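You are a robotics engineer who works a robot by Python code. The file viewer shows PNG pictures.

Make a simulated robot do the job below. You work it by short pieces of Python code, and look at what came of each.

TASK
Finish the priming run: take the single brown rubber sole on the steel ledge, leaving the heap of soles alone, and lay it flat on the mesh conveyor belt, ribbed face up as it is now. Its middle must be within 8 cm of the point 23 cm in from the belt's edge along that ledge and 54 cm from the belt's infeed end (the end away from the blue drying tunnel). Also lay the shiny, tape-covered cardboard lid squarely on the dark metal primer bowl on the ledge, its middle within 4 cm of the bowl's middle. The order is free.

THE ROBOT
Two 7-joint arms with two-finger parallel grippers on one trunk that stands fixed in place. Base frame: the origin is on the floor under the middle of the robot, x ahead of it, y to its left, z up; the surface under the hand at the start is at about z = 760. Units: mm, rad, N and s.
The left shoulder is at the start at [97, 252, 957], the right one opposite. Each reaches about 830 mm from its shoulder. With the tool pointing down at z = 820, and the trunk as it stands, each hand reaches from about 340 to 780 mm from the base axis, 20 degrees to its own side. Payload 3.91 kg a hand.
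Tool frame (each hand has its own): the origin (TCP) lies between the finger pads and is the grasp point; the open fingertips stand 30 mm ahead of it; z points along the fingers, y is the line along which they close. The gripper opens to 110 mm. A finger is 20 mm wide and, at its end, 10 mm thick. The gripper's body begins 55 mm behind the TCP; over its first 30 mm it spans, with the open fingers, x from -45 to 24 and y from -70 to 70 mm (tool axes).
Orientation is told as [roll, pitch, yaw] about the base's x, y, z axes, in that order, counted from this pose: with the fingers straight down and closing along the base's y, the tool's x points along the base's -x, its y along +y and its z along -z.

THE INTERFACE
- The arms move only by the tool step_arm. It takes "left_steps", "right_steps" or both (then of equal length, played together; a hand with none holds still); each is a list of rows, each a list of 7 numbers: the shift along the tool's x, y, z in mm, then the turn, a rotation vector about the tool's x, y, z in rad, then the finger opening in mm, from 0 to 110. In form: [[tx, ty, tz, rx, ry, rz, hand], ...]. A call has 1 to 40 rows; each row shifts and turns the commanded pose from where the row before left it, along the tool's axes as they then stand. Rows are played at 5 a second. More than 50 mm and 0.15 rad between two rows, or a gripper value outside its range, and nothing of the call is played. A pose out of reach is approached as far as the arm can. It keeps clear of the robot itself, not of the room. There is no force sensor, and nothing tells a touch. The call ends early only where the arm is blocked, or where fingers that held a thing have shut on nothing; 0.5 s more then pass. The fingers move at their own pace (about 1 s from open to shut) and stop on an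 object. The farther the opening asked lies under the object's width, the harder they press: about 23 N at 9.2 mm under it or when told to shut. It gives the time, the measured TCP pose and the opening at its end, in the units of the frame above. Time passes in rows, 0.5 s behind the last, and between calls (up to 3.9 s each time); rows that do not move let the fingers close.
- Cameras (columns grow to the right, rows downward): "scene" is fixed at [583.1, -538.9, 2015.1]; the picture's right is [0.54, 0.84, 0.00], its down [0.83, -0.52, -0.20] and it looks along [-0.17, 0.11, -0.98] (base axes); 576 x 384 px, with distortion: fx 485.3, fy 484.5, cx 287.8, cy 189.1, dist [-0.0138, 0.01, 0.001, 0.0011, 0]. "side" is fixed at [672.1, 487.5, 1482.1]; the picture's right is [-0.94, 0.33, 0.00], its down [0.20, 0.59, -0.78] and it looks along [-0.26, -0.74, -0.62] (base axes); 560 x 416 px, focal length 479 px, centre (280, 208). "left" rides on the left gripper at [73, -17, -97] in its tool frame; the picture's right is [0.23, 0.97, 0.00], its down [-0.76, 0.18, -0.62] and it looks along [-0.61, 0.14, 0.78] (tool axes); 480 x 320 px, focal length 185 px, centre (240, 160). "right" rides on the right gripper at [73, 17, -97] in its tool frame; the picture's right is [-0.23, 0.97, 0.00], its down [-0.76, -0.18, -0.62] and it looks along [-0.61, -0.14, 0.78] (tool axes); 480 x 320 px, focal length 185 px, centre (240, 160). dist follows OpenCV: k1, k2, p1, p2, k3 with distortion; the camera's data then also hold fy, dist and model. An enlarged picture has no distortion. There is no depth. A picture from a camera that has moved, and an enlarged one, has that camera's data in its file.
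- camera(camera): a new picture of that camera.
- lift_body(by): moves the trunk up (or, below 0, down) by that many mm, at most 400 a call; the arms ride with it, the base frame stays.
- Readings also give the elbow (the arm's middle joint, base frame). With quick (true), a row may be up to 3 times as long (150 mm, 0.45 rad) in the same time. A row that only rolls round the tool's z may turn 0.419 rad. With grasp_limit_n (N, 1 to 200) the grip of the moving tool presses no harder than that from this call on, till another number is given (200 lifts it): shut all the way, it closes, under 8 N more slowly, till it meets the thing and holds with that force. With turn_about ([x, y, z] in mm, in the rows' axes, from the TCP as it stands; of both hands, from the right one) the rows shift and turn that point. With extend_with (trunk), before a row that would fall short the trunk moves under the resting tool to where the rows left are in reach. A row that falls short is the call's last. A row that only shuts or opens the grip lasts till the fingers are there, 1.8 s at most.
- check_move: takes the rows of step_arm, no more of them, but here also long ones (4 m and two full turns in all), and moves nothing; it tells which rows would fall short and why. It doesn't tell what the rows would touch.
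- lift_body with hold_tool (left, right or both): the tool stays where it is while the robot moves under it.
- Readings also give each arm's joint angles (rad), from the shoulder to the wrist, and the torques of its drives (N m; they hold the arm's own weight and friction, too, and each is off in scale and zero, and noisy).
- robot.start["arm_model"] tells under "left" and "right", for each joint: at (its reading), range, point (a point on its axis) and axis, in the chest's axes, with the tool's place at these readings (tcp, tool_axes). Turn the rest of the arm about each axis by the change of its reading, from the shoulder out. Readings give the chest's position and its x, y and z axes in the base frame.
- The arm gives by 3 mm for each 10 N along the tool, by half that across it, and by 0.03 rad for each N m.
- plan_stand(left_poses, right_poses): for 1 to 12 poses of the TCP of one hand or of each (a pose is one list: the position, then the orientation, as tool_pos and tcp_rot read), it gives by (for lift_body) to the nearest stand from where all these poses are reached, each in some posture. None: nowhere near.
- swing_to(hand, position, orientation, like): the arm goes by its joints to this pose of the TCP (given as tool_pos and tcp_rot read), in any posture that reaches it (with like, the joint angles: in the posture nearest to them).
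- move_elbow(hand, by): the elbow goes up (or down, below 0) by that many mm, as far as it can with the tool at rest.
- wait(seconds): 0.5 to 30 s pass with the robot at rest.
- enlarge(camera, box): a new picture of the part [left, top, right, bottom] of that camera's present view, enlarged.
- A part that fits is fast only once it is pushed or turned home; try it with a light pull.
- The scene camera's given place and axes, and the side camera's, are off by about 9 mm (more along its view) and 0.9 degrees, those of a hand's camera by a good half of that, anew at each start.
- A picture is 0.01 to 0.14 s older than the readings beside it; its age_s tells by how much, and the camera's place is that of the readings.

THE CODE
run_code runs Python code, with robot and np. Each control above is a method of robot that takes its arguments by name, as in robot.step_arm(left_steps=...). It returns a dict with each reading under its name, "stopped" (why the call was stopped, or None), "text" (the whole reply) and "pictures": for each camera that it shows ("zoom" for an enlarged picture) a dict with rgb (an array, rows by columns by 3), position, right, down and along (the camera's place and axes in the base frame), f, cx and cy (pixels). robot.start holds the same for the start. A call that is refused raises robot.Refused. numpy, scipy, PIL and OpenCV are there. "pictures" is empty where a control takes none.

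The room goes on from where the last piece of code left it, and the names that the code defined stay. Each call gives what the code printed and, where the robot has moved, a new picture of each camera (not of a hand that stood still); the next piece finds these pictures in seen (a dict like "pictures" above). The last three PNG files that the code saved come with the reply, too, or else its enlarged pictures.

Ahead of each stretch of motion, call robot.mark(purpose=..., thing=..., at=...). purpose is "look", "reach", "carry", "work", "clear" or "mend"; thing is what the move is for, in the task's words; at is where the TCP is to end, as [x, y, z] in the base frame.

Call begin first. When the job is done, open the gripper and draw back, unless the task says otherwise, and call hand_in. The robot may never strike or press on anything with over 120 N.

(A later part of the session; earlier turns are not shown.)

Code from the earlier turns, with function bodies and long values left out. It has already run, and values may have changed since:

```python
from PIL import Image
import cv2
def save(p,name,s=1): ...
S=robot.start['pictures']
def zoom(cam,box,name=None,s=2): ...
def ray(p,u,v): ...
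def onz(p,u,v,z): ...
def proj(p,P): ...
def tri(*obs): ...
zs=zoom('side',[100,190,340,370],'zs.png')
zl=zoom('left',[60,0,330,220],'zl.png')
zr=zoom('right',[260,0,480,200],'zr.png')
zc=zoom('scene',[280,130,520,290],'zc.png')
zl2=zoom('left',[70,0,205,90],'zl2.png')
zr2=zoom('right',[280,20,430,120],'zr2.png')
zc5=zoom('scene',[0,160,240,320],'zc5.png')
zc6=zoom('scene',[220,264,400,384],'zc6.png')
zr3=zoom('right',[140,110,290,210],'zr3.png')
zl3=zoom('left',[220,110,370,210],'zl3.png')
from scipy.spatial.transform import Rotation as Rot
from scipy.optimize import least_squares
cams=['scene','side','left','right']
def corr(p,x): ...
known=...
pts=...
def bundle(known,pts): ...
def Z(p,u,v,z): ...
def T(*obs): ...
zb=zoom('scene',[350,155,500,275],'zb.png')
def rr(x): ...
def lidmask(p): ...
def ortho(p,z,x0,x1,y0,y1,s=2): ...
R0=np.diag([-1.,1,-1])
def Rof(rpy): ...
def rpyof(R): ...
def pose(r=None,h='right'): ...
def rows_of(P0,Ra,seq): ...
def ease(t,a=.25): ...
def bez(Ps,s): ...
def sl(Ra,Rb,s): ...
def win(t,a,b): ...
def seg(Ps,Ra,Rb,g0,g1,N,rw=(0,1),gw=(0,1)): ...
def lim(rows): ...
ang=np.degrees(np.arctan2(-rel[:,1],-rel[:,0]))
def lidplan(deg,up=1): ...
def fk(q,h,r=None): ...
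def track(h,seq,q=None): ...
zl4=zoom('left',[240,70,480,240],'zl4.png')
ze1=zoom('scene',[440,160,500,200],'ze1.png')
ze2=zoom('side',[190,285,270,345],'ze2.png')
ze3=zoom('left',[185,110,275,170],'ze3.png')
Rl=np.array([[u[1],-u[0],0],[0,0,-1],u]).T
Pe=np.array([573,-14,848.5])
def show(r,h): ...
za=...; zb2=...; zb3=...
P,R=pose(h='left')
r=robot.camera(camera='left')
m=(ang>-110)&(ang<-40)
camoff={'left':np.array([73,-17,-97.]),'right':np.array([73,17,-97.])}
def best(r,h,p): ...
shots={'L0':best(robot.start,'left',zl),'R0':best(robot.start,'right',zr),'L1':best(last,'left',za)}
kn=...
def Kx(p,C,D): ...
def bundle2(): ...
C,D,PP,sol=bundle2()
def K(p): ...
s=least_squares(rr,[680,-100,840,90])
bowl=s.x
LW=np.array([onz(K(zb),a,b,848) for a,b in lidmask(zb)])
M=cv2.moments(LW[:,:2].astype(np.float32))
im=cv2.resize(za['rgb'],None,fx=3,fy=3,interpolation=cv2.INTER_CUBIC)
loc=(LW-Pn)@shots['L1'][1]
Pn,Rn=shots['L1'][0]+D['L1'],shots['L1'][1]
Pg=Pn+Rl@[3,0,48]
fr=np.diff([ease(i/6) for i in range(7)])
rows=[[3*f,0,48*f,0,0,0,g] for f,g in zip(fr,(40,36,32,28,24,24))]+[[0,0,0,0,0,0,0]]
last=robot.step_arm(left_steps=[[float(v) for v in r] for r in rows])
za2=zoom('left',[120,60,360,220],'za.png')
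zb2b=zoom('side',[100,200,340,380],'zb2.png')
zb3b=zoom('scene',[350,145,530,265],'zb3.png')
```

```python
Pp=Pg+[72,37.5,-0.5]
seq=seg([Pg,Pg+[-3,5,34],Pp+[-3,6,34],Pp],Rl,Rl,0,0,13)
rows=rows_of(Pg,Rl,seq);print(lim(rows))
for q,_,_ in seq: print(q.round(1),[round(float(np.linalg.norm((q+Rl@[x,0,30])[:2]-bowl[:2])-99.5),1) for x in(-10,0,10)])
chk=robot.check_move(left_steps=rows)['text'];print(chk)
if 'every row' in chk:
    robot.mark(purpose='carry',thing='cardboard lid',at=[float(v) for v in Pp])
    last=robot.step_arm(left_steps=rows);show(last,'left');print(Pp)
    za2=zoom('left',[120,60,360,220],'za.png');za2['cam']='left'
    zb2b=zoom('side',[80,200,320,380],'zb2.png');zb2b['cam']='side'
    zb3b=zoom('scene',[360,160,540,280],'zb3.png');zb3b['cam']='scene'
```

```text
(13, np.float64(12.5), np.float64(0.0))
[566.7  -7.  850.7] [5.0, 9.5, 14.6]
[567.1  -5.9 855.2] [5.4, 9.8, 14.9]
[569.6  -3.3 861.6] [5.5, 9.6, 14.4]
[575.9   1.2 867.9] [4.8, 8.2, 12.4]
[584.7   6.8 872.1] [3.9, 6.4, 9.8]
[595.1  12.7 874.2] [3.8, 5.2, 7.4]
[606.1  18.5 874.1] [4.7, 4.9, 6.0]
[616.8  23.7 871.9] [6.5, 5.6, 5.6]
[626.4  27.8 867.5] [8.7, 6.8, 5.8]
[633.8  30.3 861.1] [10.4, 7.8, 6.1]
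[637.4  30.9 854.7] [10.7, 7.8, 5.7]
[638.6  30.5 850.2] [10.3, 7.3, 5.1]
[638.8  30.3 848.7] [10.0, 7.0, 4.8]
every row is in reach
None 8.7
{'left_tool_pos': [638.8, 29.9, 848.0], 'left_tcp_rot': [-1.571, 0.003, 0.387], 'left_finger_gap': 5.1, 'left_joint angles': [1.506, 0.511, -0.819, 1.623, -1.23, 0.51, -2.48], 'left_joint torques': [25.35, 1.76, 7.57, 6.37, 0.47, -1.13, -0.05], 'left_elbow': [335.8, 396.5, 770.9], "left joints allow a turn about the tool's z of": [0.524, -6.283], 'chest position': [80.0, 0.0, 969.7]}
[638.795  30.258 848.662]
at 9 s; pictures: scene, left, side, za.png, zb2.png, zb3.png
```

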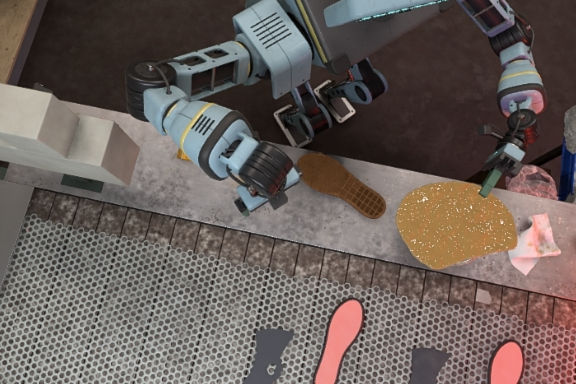

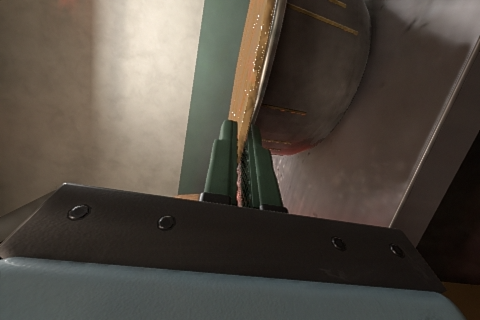

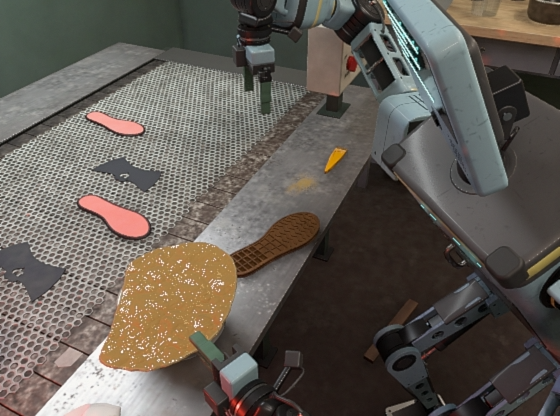

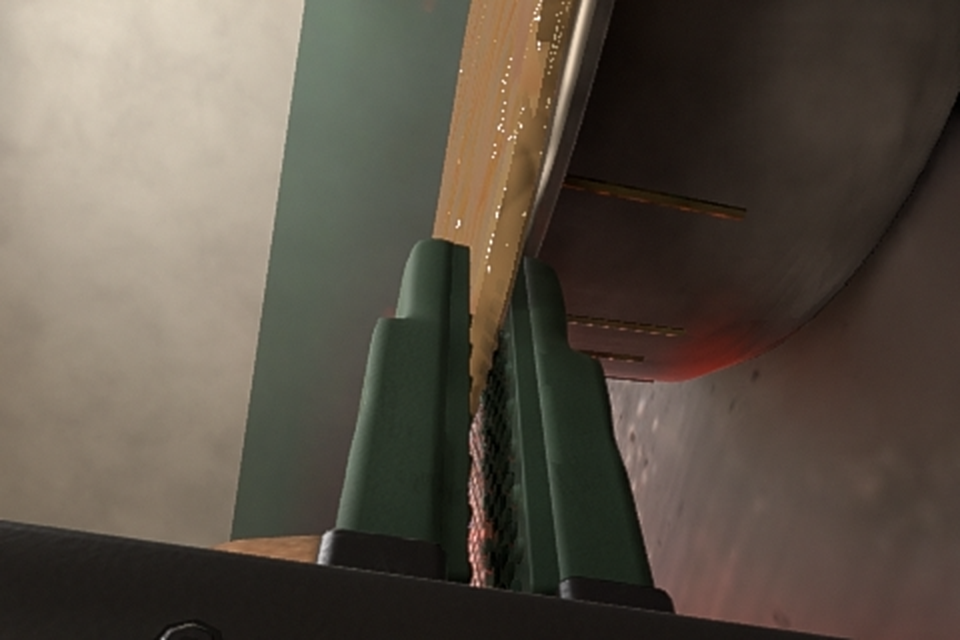

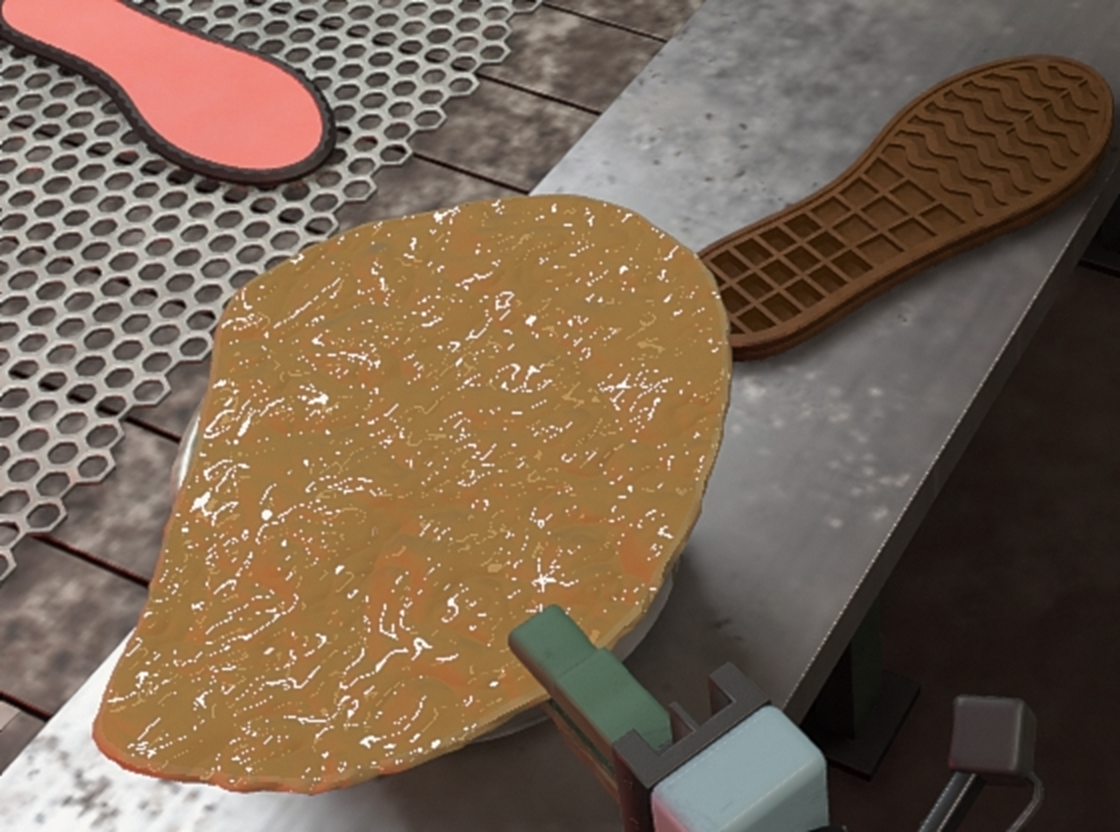

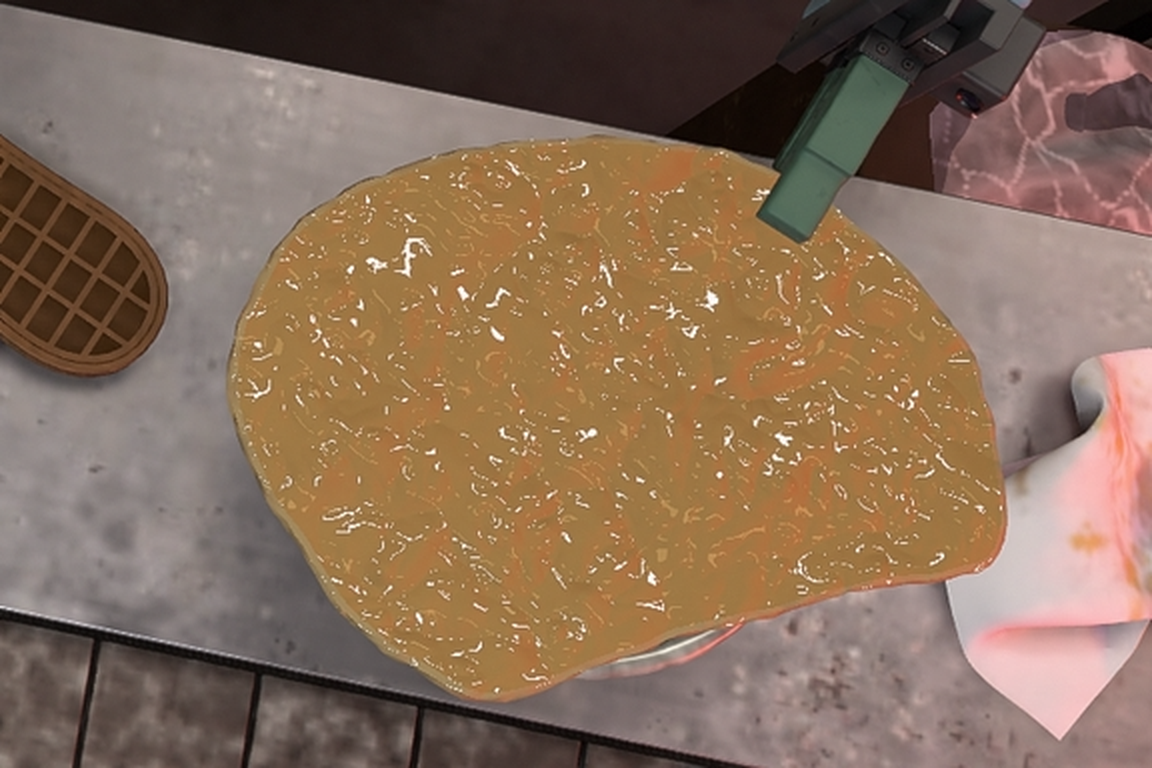

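```python
Pc=Pp+Rl@[35,0,-120]
fr=np.diff([ease(i/7) for i in range(8)])
xs=np.diff([35*ease(i/7)**2 for i in range(8)])
rows=[[0,0,0,0,0,0,36]]+[[float(x),0,float(-120*f),0,0,0,36] for f,x in zip(fr,xs)]
chk=robot.check_move(left_steps=rows)['text'];print(chk)
if 'every row' in chk:
    robot.mark(purpose='clear',thing='cardboard lid',at=[float(v) for v in Pc])
    last=robot.step_arm(left_steps=rows);show(last,'left');show(last,'right')
zb3b=zoom('scene',[360,160,540,280],'zb3.png');zb3b['cam']='scene'
W=np.array([onz(K(zb3b),a,b,849) for a,b in lidmask(zb3b)]);M=cv2.moments(W[:,:2].astype(np.float32));c=np.array([M['m10']/M['m00'],M['m01']/M['m00']]);print('lid',c,M['m00'],c-bowl[:2],cv2.minAreaRect(W[:,:2].astype(np.float32)))
zo=zoom('scene',[280,143,400,223]);zo['cam']='scene'
im,f=ortho(zo,770,280,580,-380,-140,3.2);Image.fromarray(im).save('o2.png')
zso=zoom('side',[230,205,330,280],'zso.png');zso['cam']='side'
```

```text
every row is in reach
None 11.1
{'left_tool_pos': [560.6, 128.6, 848.8], 'left_tcp_rot': [-1.568, -0.004, 0.39], 'left_finger_gap': 36.0, 'left_joint angles': [1.251, 0.822, -0.62, 1.946, -1.098, 0.541, -2.52], 'left_joint torques': [19.24, 6.23, 7.38, 4.8, 0.54, -0.77, -0.12], 'left_elbow': [248.8, 483.0, 771.8], "left joints allow a turn about the tool's z of": [0.524, -6.283], 'chest position': [80.0, 0.0, 969.7]}
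None 11.1
{'right_tool_pos': [398.1, -445.4, 1041.4], 'right_tcp_rot': [0.001, -0.002, 0.001], 'right_finger_gap': 110.1, 'right_joint angles': [0.688, 2.087, 0.414, 1.777, 2.189, -1.836, 0.394], 'right_joint torques': [6.12, 13.13, 6.57, -3.62, -0.26, 0.0, -0.02], 'right_elbow': [118.6, -532.3, 1133.1], 'chest position': [80.0, 0.0, 969.7]}
lid [666.761 -93.455] 46358.334259035444 [4.084 9.844] ((662.5979614257812, -89.03668212890625), (279.62322998046875, 202.8246612548828), 72.21138763427734)
at 11 s; pictures: scene, left, side, zb3.png, o2.png, zso.png
```

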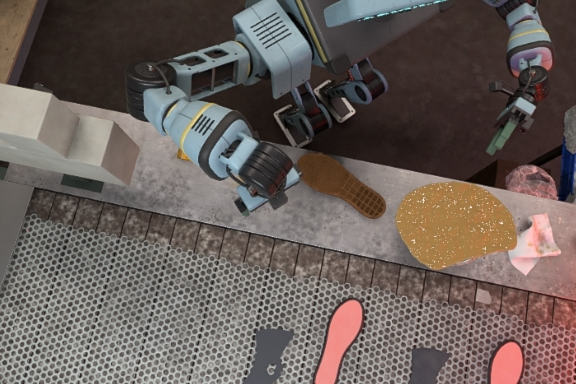

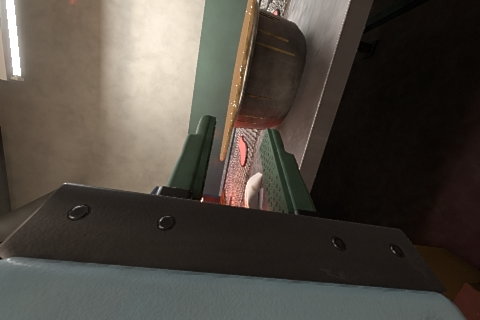

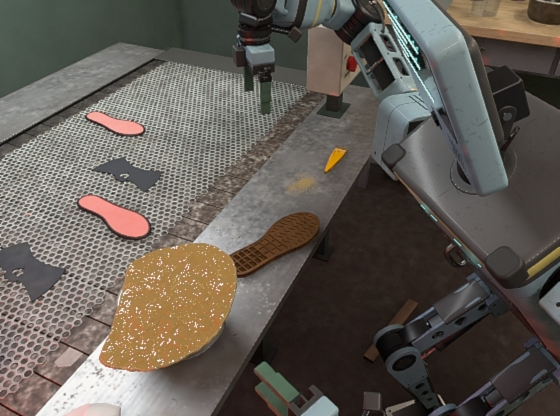

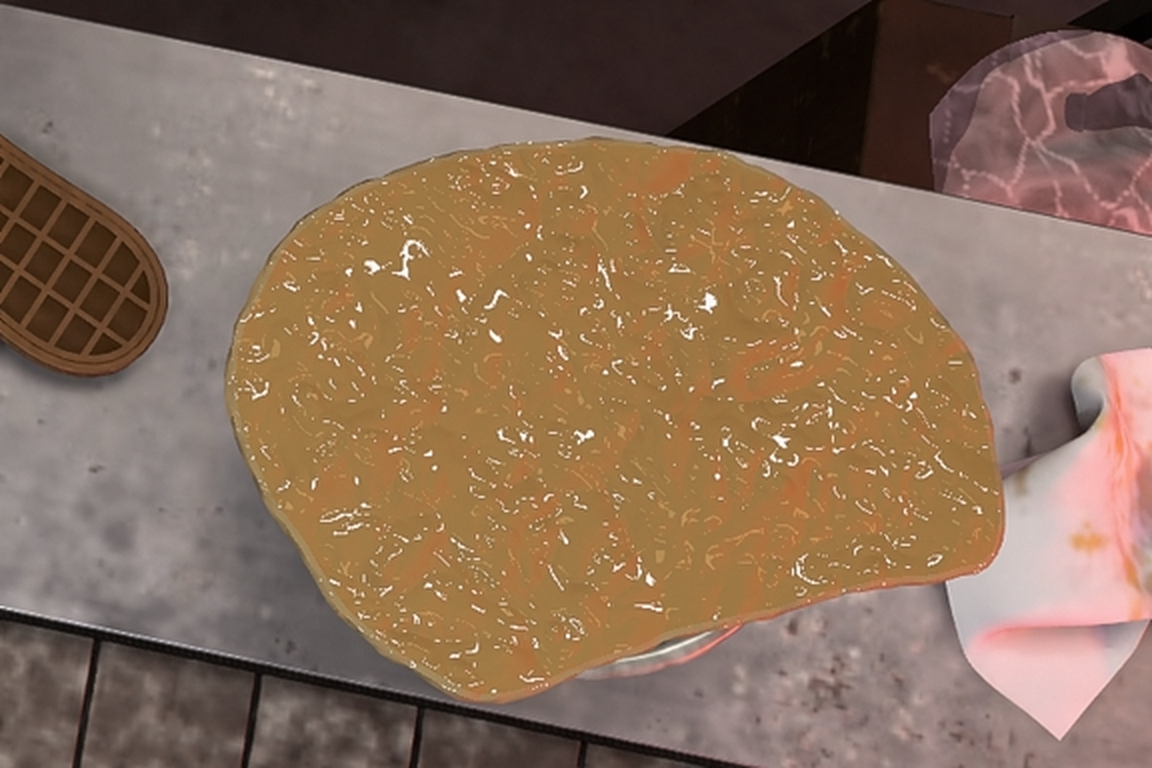

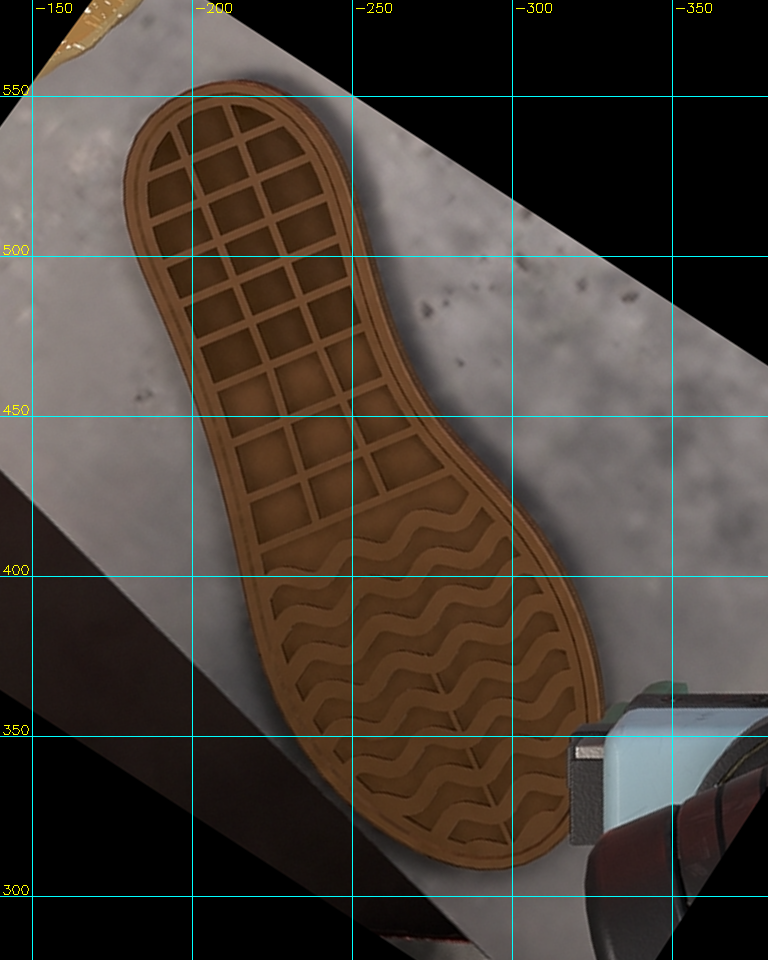

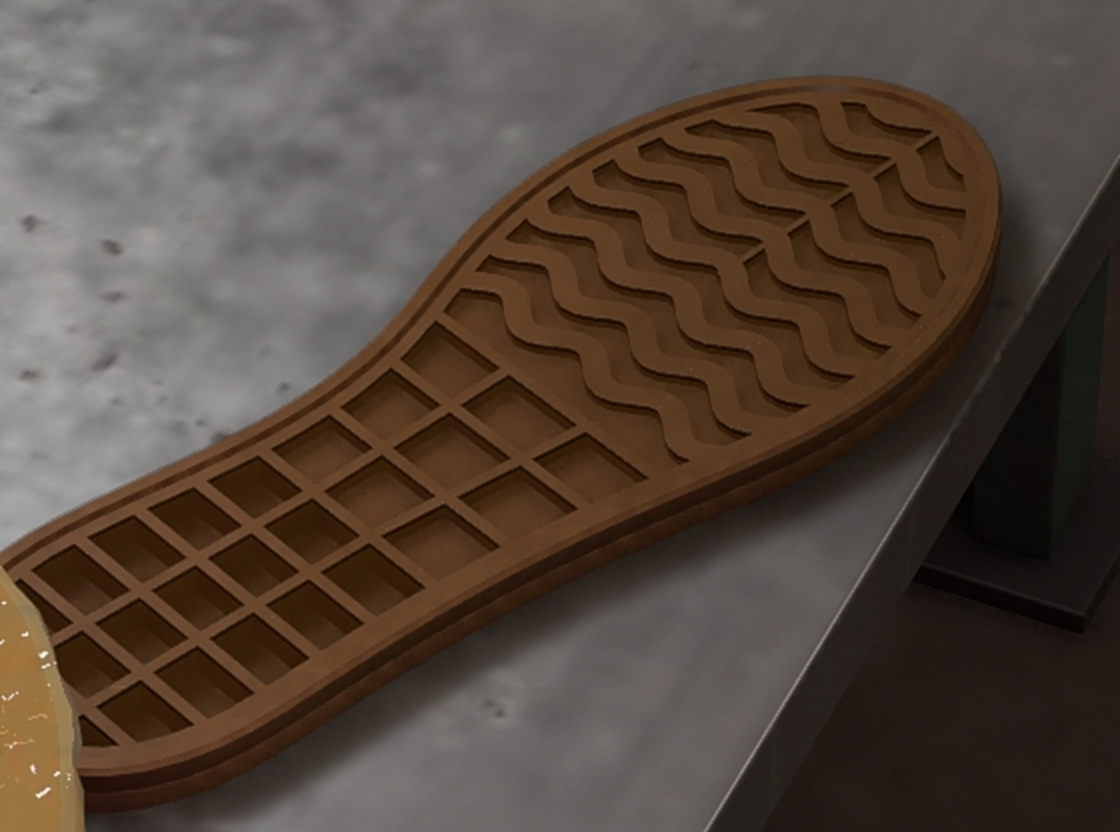

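```python
zi=zoom('side',[270,40,390,130],'zi.png');zi['cam']='side'
E=np.array([Z(zc5,166,130,760),Z(zc5,617,226,760),Z(zc5,1085,322,760),Z(zc,0,520,760),Z(zc,580,644,760),Z(zc,1068,746,760)])
d=E[-1]-E[0];d/=np.linalg.norm(d);n=np.array([d[1],-d[0],0]);print(E[0],d)
tgt=E[0]+540*d+230*n;print('target',tgt)
for k in('bk1','bk4'): print(k,(PP[k]-E[0])@d,(PP[k]-E[0])@n)
mid=np.array([431.5,-252.5,0]);G=np.array([457.,-234.3,0]);y0=np.radians(21)
aim=E[0]+534*d+240*n
P,R=shots['R0'][0]+D['R0'],shots['R0'][1]
def soleplan(tilt,y1=np.radians(-46)):
    t=np.radians(tilt)
    Rg=Rof([0,-t,y0]);Rp=Rof([0,-t,y1])
    ztip=762.5+10*np.sin(t)
    Pg=np.r_[G[:2],ztip]-Rg@[0,0,30]
    Rz=Rot.from_euler('z',y1-y0).as_matrix()
    Pp=np.r_[aim[:2],0]+Rz@(Pg-mid)+[0,0,-6]
    return Pg,Rg,Pp,Rp
for tilt in (0,10,14,18,22):
    Pg,Rg,Pp,Rp=soleplan(tilt)
    s1=seg([P,Pg+[0,0,120],Pg],R,Rg,110,90,14)
    s2=seg([Pg,Pg+[0,0,110],Pp+[0,0,90],Pp],Rg,Rp,90,90,20,rw=(.1,.9))
    rows=rows_of(P,R,s1+s2)
    print(tilt,lim(rows),Pg,Pp,robot.check_move(right_steps=rows)['text'])
    tr=track('right',s1+s2)
    for q,J,e in (tr[7],tr[13],tr[23],tr[-4],tr[-1]): print('   ',q.round(2),J[3].round(),J[5].round(),round(e,1))
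```

```text
[  -8.006 -928.844  760.   ] [0.707 0.707 0.   ]
target [ 536.474 -709.661  760.   ]
bk1 650.3987776644485 237.11274039195172
bk4 636.5047103462545 377.6005210314015
0 (34, np.float64(51.2), np.float64(0.097)) [ 457.  -234.3  792.5] [ 566.019 -737.336  786.5  ] right hand would fall short: row 29, 30, 31, 32, 33, 34 (row 29: the arm is stretched; short by 6.0 mm and 0.017 rad; no clear posture reaches the last pose from here; it does with the tool turned by [-0.384, -0.367, 0.0] rad about the base axes; with extend_with the robot looks for a place from which the rows are in reach)
    [ 0.2   2.38  0.59  2.09  2.19 -1.22  0.61] [ 231. -470. 1172.] [ 447. -269. 1081.] 0.0
    [-0.05  2.5   0.58  2.13  2.01 -0.96  0.64] [ 296. -438. 1149.] [ 457. -234.  982.] 0.0
    [ 0.17  2.15  0.32  1.61  2.08 -1.33  0.43] [ 211. -525. 1112.] [ 511. -486. 1054.] 0.0
    [-0.72  2.3   0.55  0.19  2.46 -1.47  0.06] [ 329. -491.  975.] [ 544. -711.  991.] 21.2
    [-0.76  2.29  0.55  0.19  2.48 -1.44  0.06] [ 328. -492.  967.] [ 543. -713.  975.] 24.1
10 (34, np.float64(50.7), np.float64(0.097)) [ 452.137 -236.167  793.781] [ 562.4   -733.589  787.781] every row is in reach
    [ 0.26  2.32  0.57  2.17  2.11 -1.15  0.67] [ 213. -485. 1166.] [ 424. -276. 1081.] 0.0
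    [ 0.02  2.42  0.53  2.27  1.8  -0.82  0.8 ] [ 273. -459. 1150.] [ 421. -248.  981.] 0.0
    [ 0.33  2.06  0.25  1.77  1.92 -1.22  0.54] [ 177. -542. 1102.] [ 475. -478. 1053.] 0.0
    [-0.51  2.2   0.48  0.52  2.32 -1.26  0.19] [ 297. -513. 1012.] [ 538. -705.  990.] 0.1
    [-0.6   2.22  0.52  0.44  2.36 -1.26  0.16] [ 306. -508.  996.] [ 539. -710.  975.] 0.0
14 (34, np.float64(50.5), np.float64(0.097)) [ 450.224 -236.901  794.028] [ 560.977 -732.115  788.028] every row is in reach
    [ 0.28  2.3   0.56  2.2   2.07 -1.12  0.69] [ 207. -491. 1163.] [ 415. -279. 1080.] 0.0
    [ 0.04  2.39  0.51  2.32  1.68 -0.78  0.88] [ 265. -468. 1148.] [ 407. -253.  978.] 0.0
    [ 0.39  2.02  0.21  1.83  1.84 -1.18  0.59] [ 164. -549. 1095.] [ 461. -475. 1050.] 0.0
    [-0.37  2.14  0.43  0.74  2.2  -1.13  0.31] [ 272. -526. 1031.] [ 527. -694.  988.] 0.0
    [-0.44  2.15  0.45  0.69  2.23 -1.12  0.29] [ 279. -524. 1020.] [ 529. -699.  972.] 0.0
18 (34, np.float64(50.3), np.float64(0.097)) [ 448.345 -237.622  794.122] [ 559.579 -730.667  788.122] every row is in reach
    [ 0.3   2.27  0.55  2.24  2.03 -1.1   0.72] [ 200. -497. 1160.] [ 406. -282. 1079.] 0.0
    [ 0.06  2.35  0.49  2.37  1.56 -0.76  0.97] [ 257. -478. 1143.] [ 394. -259.  975.] 0.0
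    [ 0.46  1.98  0.18  1.89  1.75 -1.15  0.64] [ 152. -556. 1085.] [ 447. -471. 1047.] 0.0
    [-0.26  2.09  0.38  0.89  2.08 -1.04  0.41] [ 252. -535. 1040.] [ 517. -684.  984.] 0.0
    [-0.33  2.09  0.4   0.85  2.11 -1.01  0.4 ] [ 259. -534. 1031.] [ 519. -688.  969.] 0.0
22 (34, np.float64(50.1), np.float64(0.097)) [ 446.508 -238.327  794.062] [ 558.212 -729.252  788.062] every row is in reach
    [ 0.32  2.24  0.54  2.27  1.99 -1.08  0.75] [ 193. -503. 1156.] [ 397. -285. 1077.] 0.0
    [ 0.06  2.3   0.48  2.41  1.42 -0.75  1.06] [ 249. -490. 1134.] [ 380. -264.  970.] 0.0
    [ 0.53  1.92  0.14  1.95  1.65 -1.14  0.69] [ 141. -563. 1070.] [ 433. -468. 1042.] 0.0
    [-0.18  2.05  0.34  1.01  1.96 -0.96  0.51] [ 235. -543. 1044.] [ 507. -674.  980.] 0.0
    [-0.24  2.05  0.36  0.98  1.98 -0.93  0.5 ] [ 241. -542. 1037.] [ 509. -678.  964.] 0.0
at 11 s; pictures: scene, side, zi.png
```

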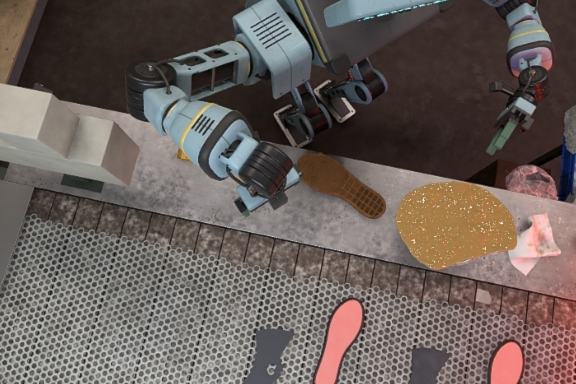

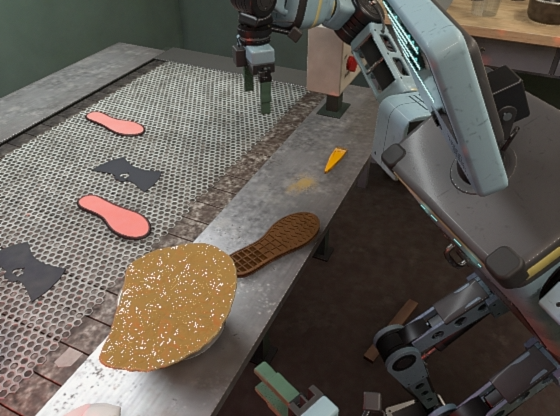

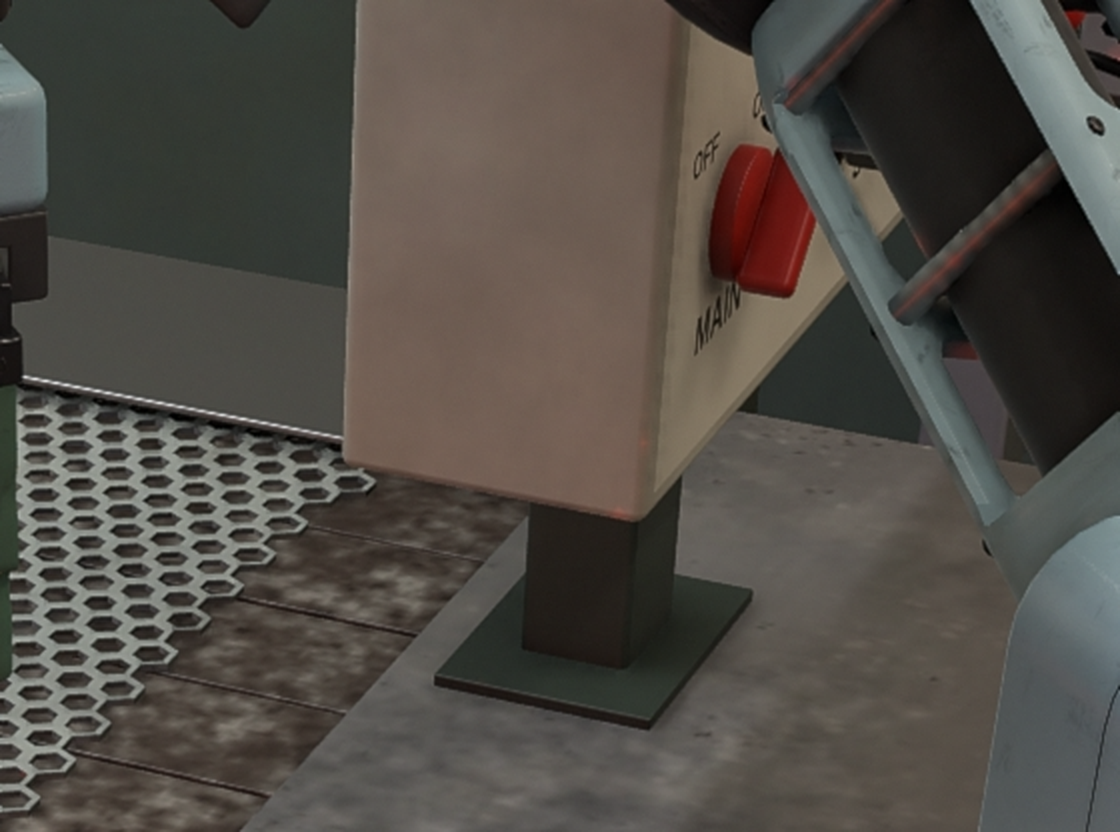

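```python
b1,e=T((zc5,620,127),(zi,344,460));print(b1,e)
b2,e=T((S['scene'],350/1.25,372/1.25),(zi,642,521));print(b2,e)
for uv,b in (((252,415),b1),((283,305),b2)):
    o,dd=ray(K(S['scene']),uv[0]/2.5,uv[1]/2.5);t=((b[:2]-o[:2])@dd[:2])/(dd[:2]@dd[:2]);print('top',o+t*dd)
for uv in ((92,347),(130,233)):
    o,dd=ray(K(S['scene']),uv[0]/2.5,uv[1]/2.5);b=b1 if uv[0]==92 else b2;t=((b-o)@n)/(dd@n);print('tall part',o+t*dd)
Pg,Rg,Pp,Rp=soleplan(13)
s1=seg([P,Pg+[0,0,120],Pg],R,Rg,110,90,14)
for bulge in (0,30):
    s2=seg([Pg,Pg+[0,0,90],(Pg+Pp)/2+[bulge*2,0,70],Pp+[0,0,70],Pp],Rg,Rp,90,90,22,rw=(.1,.9))
    tr=track('right',s1+s2)
    print([ (J[3].round().tolist(),round(np.linalg.norm(J[3][:2]-b2[:2]))) for q,J,e in tr[::3]])
```

```text
[ 175.8 -699.3  894.5] [0.1, 0.1]
[ 107.1 -632.   891.7] [1.2, 1.2]
top [ 175.557 -698.698 1075.742]
top [ 107.436 -633.595 1075.358]
tall part [ 130.672 -744.425 1208.812]
tall part [  49.438 -689.658 1177.798]
[([121.0, -534.0, 1134.0], 99), ([145.0, -523.0, 1147.0], 115), ([192.0, -498.0, 1162.0], 159), ([239.0, -474.0, 1162.0], 205), ([265.0, -466.0, 1150.0], 229), ([262.0, -468.0, 1151.0], 226), ([235.0, -486.0, 1151.0], 194), ([190.0, -524.0, 1127.0], 136), ([169.0, -548.0, 1095.0], 105), ([196.0, -547.0, 1078.0], 123), ([256.0, -531.0, 1048.0], 180), ([284.0, -521.0, 1019.0], 208)]
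[([121.0, -534.0, 1134.0], 99), ([145.0, -523.0, 1147.0], 115), ([192.0, -498.0, 1162.0], 159), ([239.0, -474.0, 1162.0], 205), ([265.0, -466.0, 1150.0], 229), ([262.0, -468.0, 1151.0], 226), ([238.0, -484.0, 1151.0], 197), ([203.0, -517.0, 1130.0], 150), ([190.0, -538.0, 1102.0], 126), ([214.0, -540.0, 1080.0], 141), ([262.0, -528.0, 1045.0], 187), ([284.0, -522.0, 1018.0], 208)]
at 11 s; pictures: none, as the robot has not moved
```

```python
Ppre=Pg+[0,0,28]
seq=seg([P,Ppre+[0,0,110],Ppre],R,Rg,110,90,12,rw=(0,.9))
rows=rows_of(P,R,seq);print(lim(rows))
chk=robot.check_move(right_steps=rows)['text'];print(chk)
if 'every row' in chk:
    robot.mark(purpose='reach',thing='brown rubber sole',at=[float(v) for v in Pg])
    last=robot.step_arm(right_steps=rows);show(last,'right');print(Ppre,rpyof(Rg))
    ya1=zoom('right',[105,20,375,200],'za.png');ya1['cam']='right'
    ya2=zoom('side',[230,205,330,280],'zb2.png');ya2['cam']='side'
    ya3=zoom('scene',[310,150,400,210],'zb3.png');ya3['cam']='scene'
    shots['R1']=best(last,'right',ya1);ya1['shot']='R1';D['R1']=np.zeros(3);print(shots['R1'][0])
    for k,X in PP.items():
        if k[0] in 'rs': print(k,(2*proj(K(ya1),X)).round(),(2*proj(K(zso),X)).round())
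```

```text
(12, np.float64(44.4), np.float64(0.053))
every row is in reach
None 13.8
{'right_tool_pos': [450.2, -235.6, 821.5], 'right_tcp_rot': [0.001, -0.227, 0.367], 'right_finger_gap': 91.2, 'right_joint angles': [0.072, 2.346, 0.586, 2.302, 1.784, -0.894, 0.812], 'right_joint torques': [11.08, 5.4, 5.92, -2.88, -0.45, 0.12, 0.03], 'right_elbow': [252.3, -479.9, 1145.1], "right joints allow a turn about the tool's z of": [2.269, -3.84], 'chest position': [80.2, 0.0, 969.2]}
[ 450.7   -236.718  821.981] [ 0.    -0.227  0.367]
[ 449.638 -235.698  821.53 ]
r0c1 [356. 170.] [507. 369.]
r0c2 [476. 133.] [584. 427.]
r1c1 [388. 247.] [447. 405.]
r1c2 [490. 218.] [519. 459.]
r2c1 [418. 319.] [380. 446.]
r2c2 [501. 297.] [442. 498.]
r3c1 [442. 379.] [311. 486.]
r3c2 [512. 362.] [368. 531.]
r4c1 [458. 424.] [250. 518.]
r4c2 [522. 409.] [305. 565.]
st1 [683. 310.] [492. 706.]
st2 [313. 375.] [220. 428.]
st3 [264. 316.] [281. 381.]
st4 [890. 585.] [  72. 1449.]
at 14 s; pictures: scene, right, side, za.png, zb2.png, zb3.png
```

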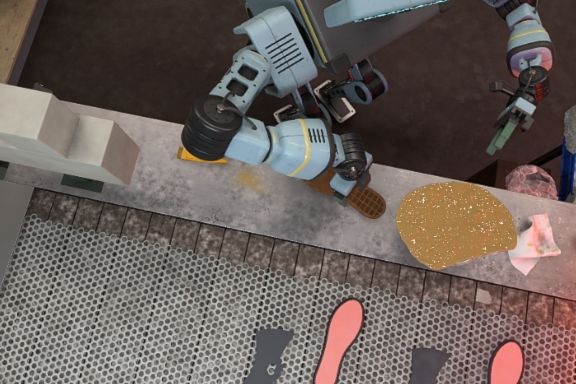

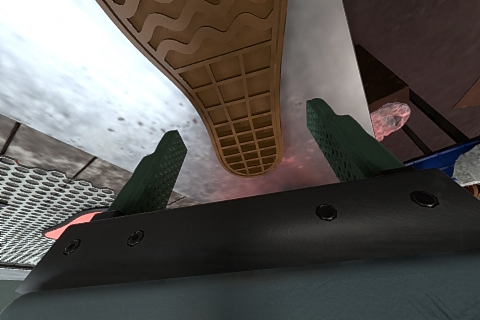

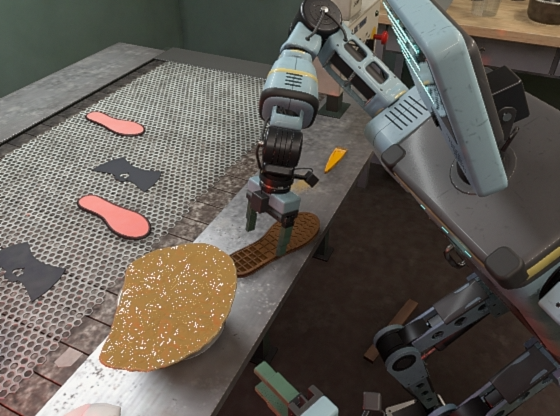

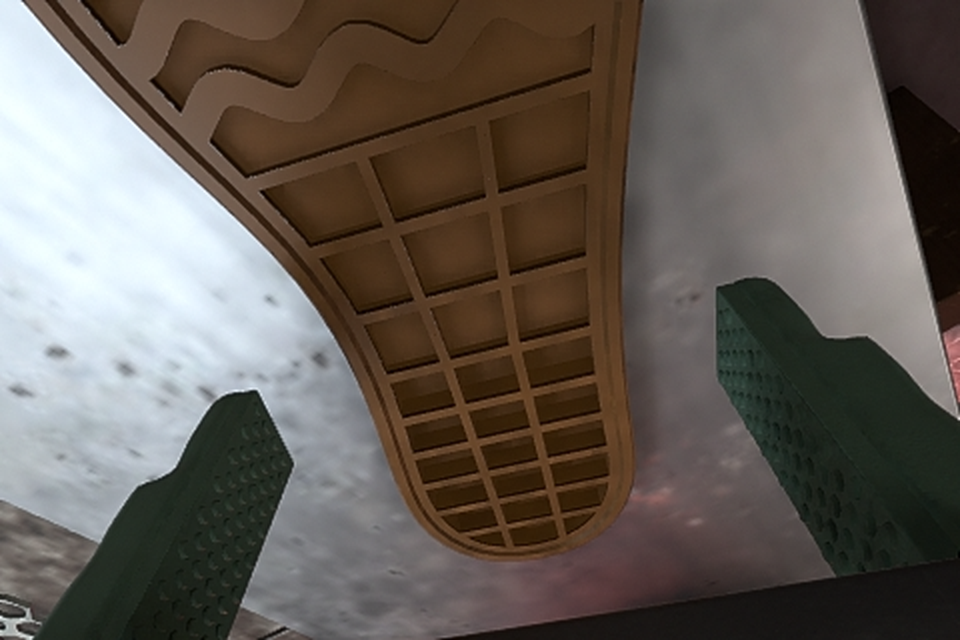

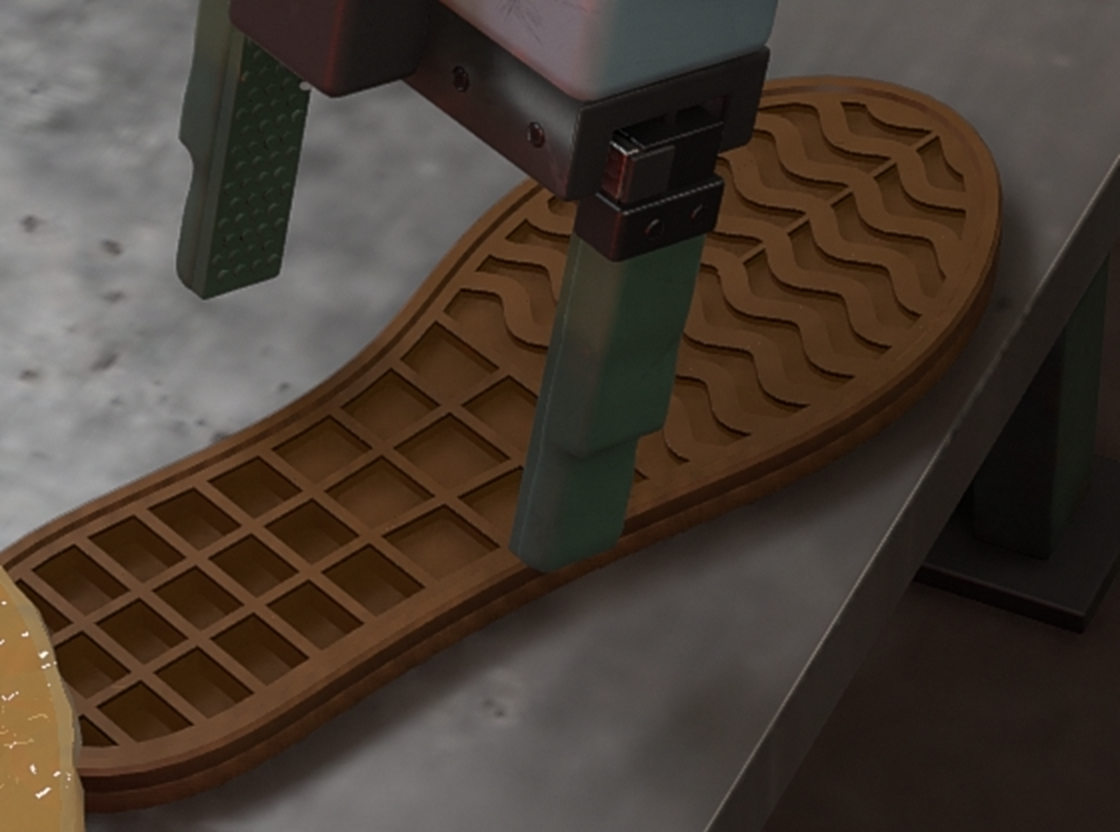

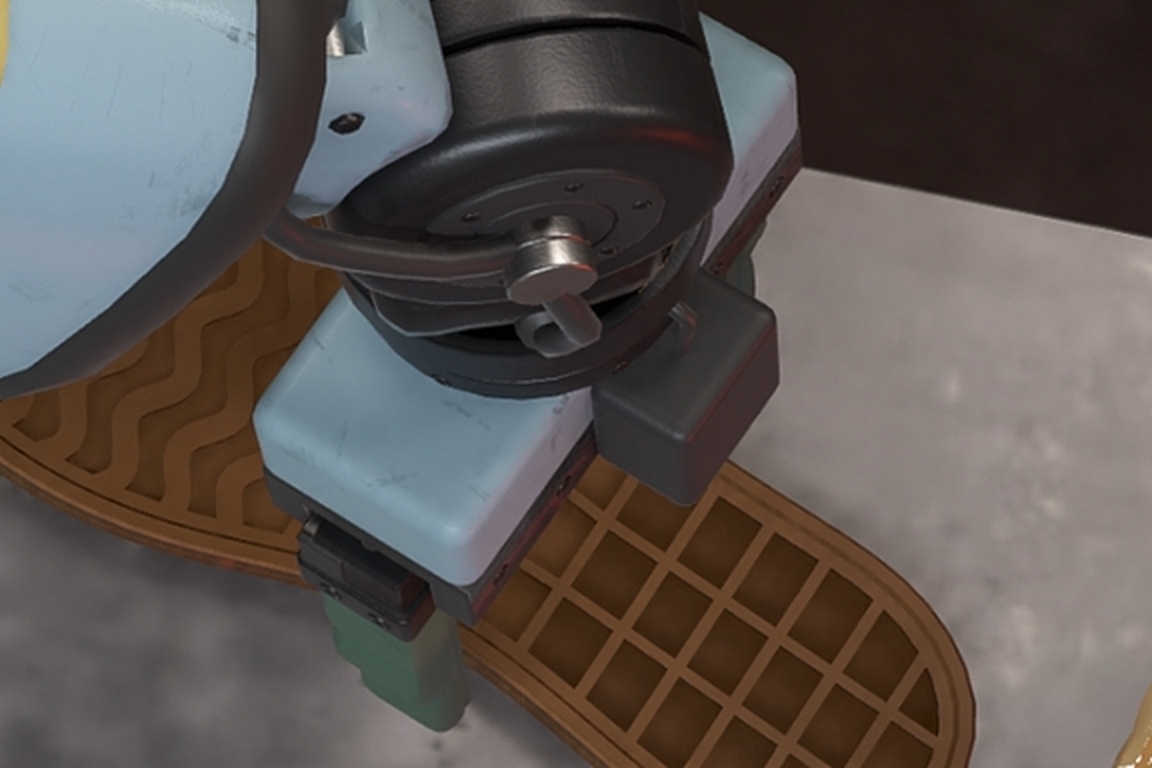

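```python
add={'r0c1':((361,153),(507,371)),'r0c2':((481,116),(584,429)),'r1c1':((392,231),(448,408)),'r1c2':((494,202),(520,461)),
'r2c1':((422,304),(381,450)),'r2c2':((505,283),(443,501)),'r3c1':((446,366),(313,493)),'r3c2':((516,348),(369,537)),
'r4c1':((463,409),(251,526)),'r4c2':((527,394),(306,571)),'st1':((687,298),(496,708)),'st2':((319,358),None),'st3':((270,300),(283,387))}
for k,(a,b) in add.items():
    pts[k].append((ya1,*a))
    if b: pts[k].append((zso,*b))
pts['st5']=[(ya1,57,352),(zso,112,247),(zl2,67,375),(zr2,153,467)]
pts['st6']=[(ya1,18,390),(zso,29,223),(zl2,26,420),(zr2,112,519)]
kn+=[(ya1,257,390,'R1',[10,-45.6,30],.5),(ya1,294,463,'R1',[-10,-45.6,30],.5),(ya1,717,287,'R1',[10,45.6,30],.5),(ya1,717,381,'R1',[-10,45.6,30],.5),
(ya2,204,299,'R1',[-10,-45.6,30],.5),(ya2,279,274,'R1',[10,-45.6,30],.5),(ya3,469,701,'R1',[-10,-45.6,30],.7)]
C,D,PP,sol=bundle2()
print(C,D);print({k:v.round(1) for k,v in PP.items()});print(np.abs(sol.fun).max(),sol.fun.std())
Pn=shots['R1'][0]+D['R1'];Rn=shots['R1'][1];print('tcp',Pn,'low corner',Pn+Rn@[10,0,30],'tip',Pn+Rn@[0,0,30])
im,f=ortho(ya1,771,400,520,-300,-170,6)
for sy in(-1,1):
    for sx in(-10,10): cv2.circle(im,f(Pn+Rn@[sx,sy*32,30]),4,(255,0,0),-1)
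Image.fromarray(im).save('o2.png')
```

```text
{'scene': array([6.501, 0.455, 7.511, 0.014, 0.011, 0.012]), 'side': array([-0.243,  3.431,  1.025,  0.001, -0.   ,  0.011]), 'left': array([ 1.084, -2.233,  8.921, -0.005, -0.003,  0.007]), 'right': array([-0.947,  2.623, 12.206,  0.001, -0.001,  0.006])} {'L0': array([-0.212, -0.456, -0.057]), 'R0': array([-0.024,  0.305, -0.225]), 'L1': array([-0.723,  0.719, -0.698]), 'R1': array([ 0.895, -0.671,  1.039])}
{'r0c1': array([ 424.2, -260.1,  770. ]), 'r0c2': array([ 415.5, -239.1,  769.8]), 'r1c1': array([ 438.8, -253.9,  770. ]), 'r1c2': array([ 430.6, -234.4,  770. ]), 'r2c1': array([ 455.1, -246.7,  770.1]), 'r2c2': array([ 448.2, -229.2,  769.8]), 'r3c1': array([ 471.4, -239.9,  770.4]), 'r3c2': array([ 464.9, -223.9,  770.4]), 'r4c1': array([ 485.3, -234.3,  771. ]), 'r4c2': array([ 479.2, -218.7,  770.8]), 'toe1': array([ 315.5, -298.9,  770.5]), 'toe2': array([ 368.7, -274.8,  770.7]), 'st1': array([ 454.2, -182.3,  759.8]), 'st2': array([ 480.8, -271.6,  760.8]), 'st3': array([ 464.8, -281.9,  760. ]), 'bk1': array([ 618.9, -636.7,  755.7]), 'bk2': array([ 675.5, -558.1,  755.6]), 'bk3': array([ 702.4, -662.1,  755.6]), 'bk4': array([ 708.5, -745.9,  756.8]), 'st4': array([573.7, -44.7, 762.7]), 'st5': array([ 485.1, -335.5,  759.8]), 'st6': array([ 498.9, -349.1,  760. ])}
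3.5162778082144444 0.6754249464747624
tcp [ 450.533 -236.37   822.569] low corner [ 447.729 -237.415  791.088] tip [ 456.824 -233.919  793.339]
at 14 s; pictures: o2.png
```

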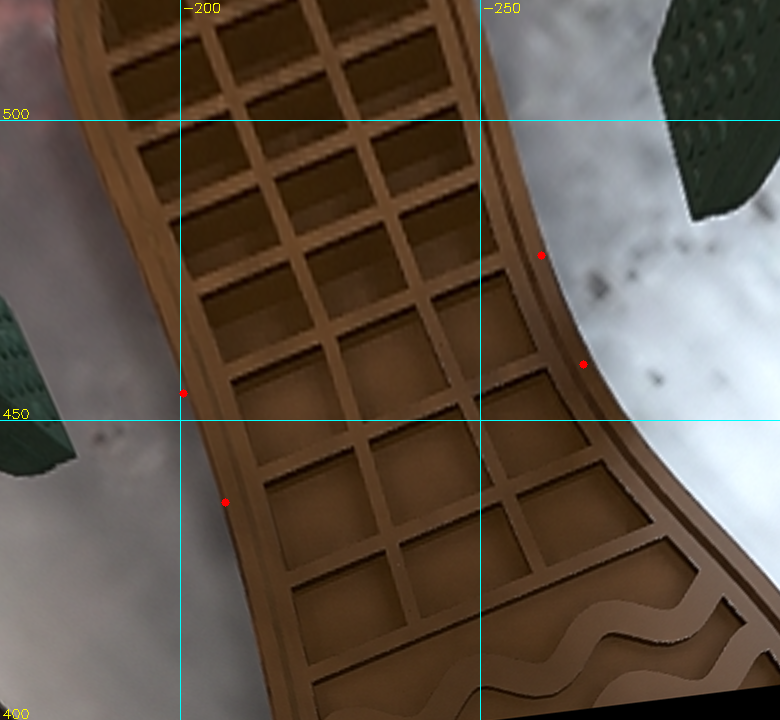

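```python
Pg=Pn+[2,0.3,-29.6]
seq=seg([Pn,Pg],Rg,Rg,90,84,4)+[(Pg,Rg,0)]
robot.mark(purpose='reach',thing='brown rubber sole',at=[float(v) for v in Pg])
last=robot.step_arm(right_steps=rows_of(Pn,Rg,seq));show(last,'right');print(Pg)
yb1=zoom('right',[105,20,375,200],'za.png');yb1['cam']='right'
yb2=zoom('side',[230,205,330,280],'zb2.png');yb2['cam']='side'
# belt height: mesh cells seen in the start pictures
print(T((zc6,592,75),(zr3,750,201)),T((zc6,484,96),(zr3,643,186)),T((zc6,377,55),(zr3,547,115)),T((zc6,594,97),(zr3,752,220)))
```

```text
None 15.9
{'right_tool_pos': [453.2, -236.4, 791.6], 'right_tcp_rot': [0.001, -0.227, 0.367], 'right_finger_gap': 69.5, 'right_joint angles': [-0.016, 2.347, 0.581, 2.302, 1.676, -0.857, 0.873], 'right_joint torques': [10.97, 4.58, 5.97, -2.4, -0.24, 0.02, -0.05], 'right_elbow': [270.7, -478.2, 1130.7], "right joints allow a turn about the tool's z of": [2.094, -3.84], 'chest position': [82.3, -0.1, 968.8]}
[ 452.533 -236.07   792.969]
(array([ 582.8, -444.6,  750.9]), [1.6, 1.6]) (array([ 566.2, -483.9,  751.4]), [0.2, 0.2]) (array([ 529.3, -510.8,  751. ]), [0.1, 0.1]) (array([ 590.7, -447. ,  751.5]), [0.1, 0.1])
at 16 s; pictures: scene, right, side, za.png, zb2.png
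```

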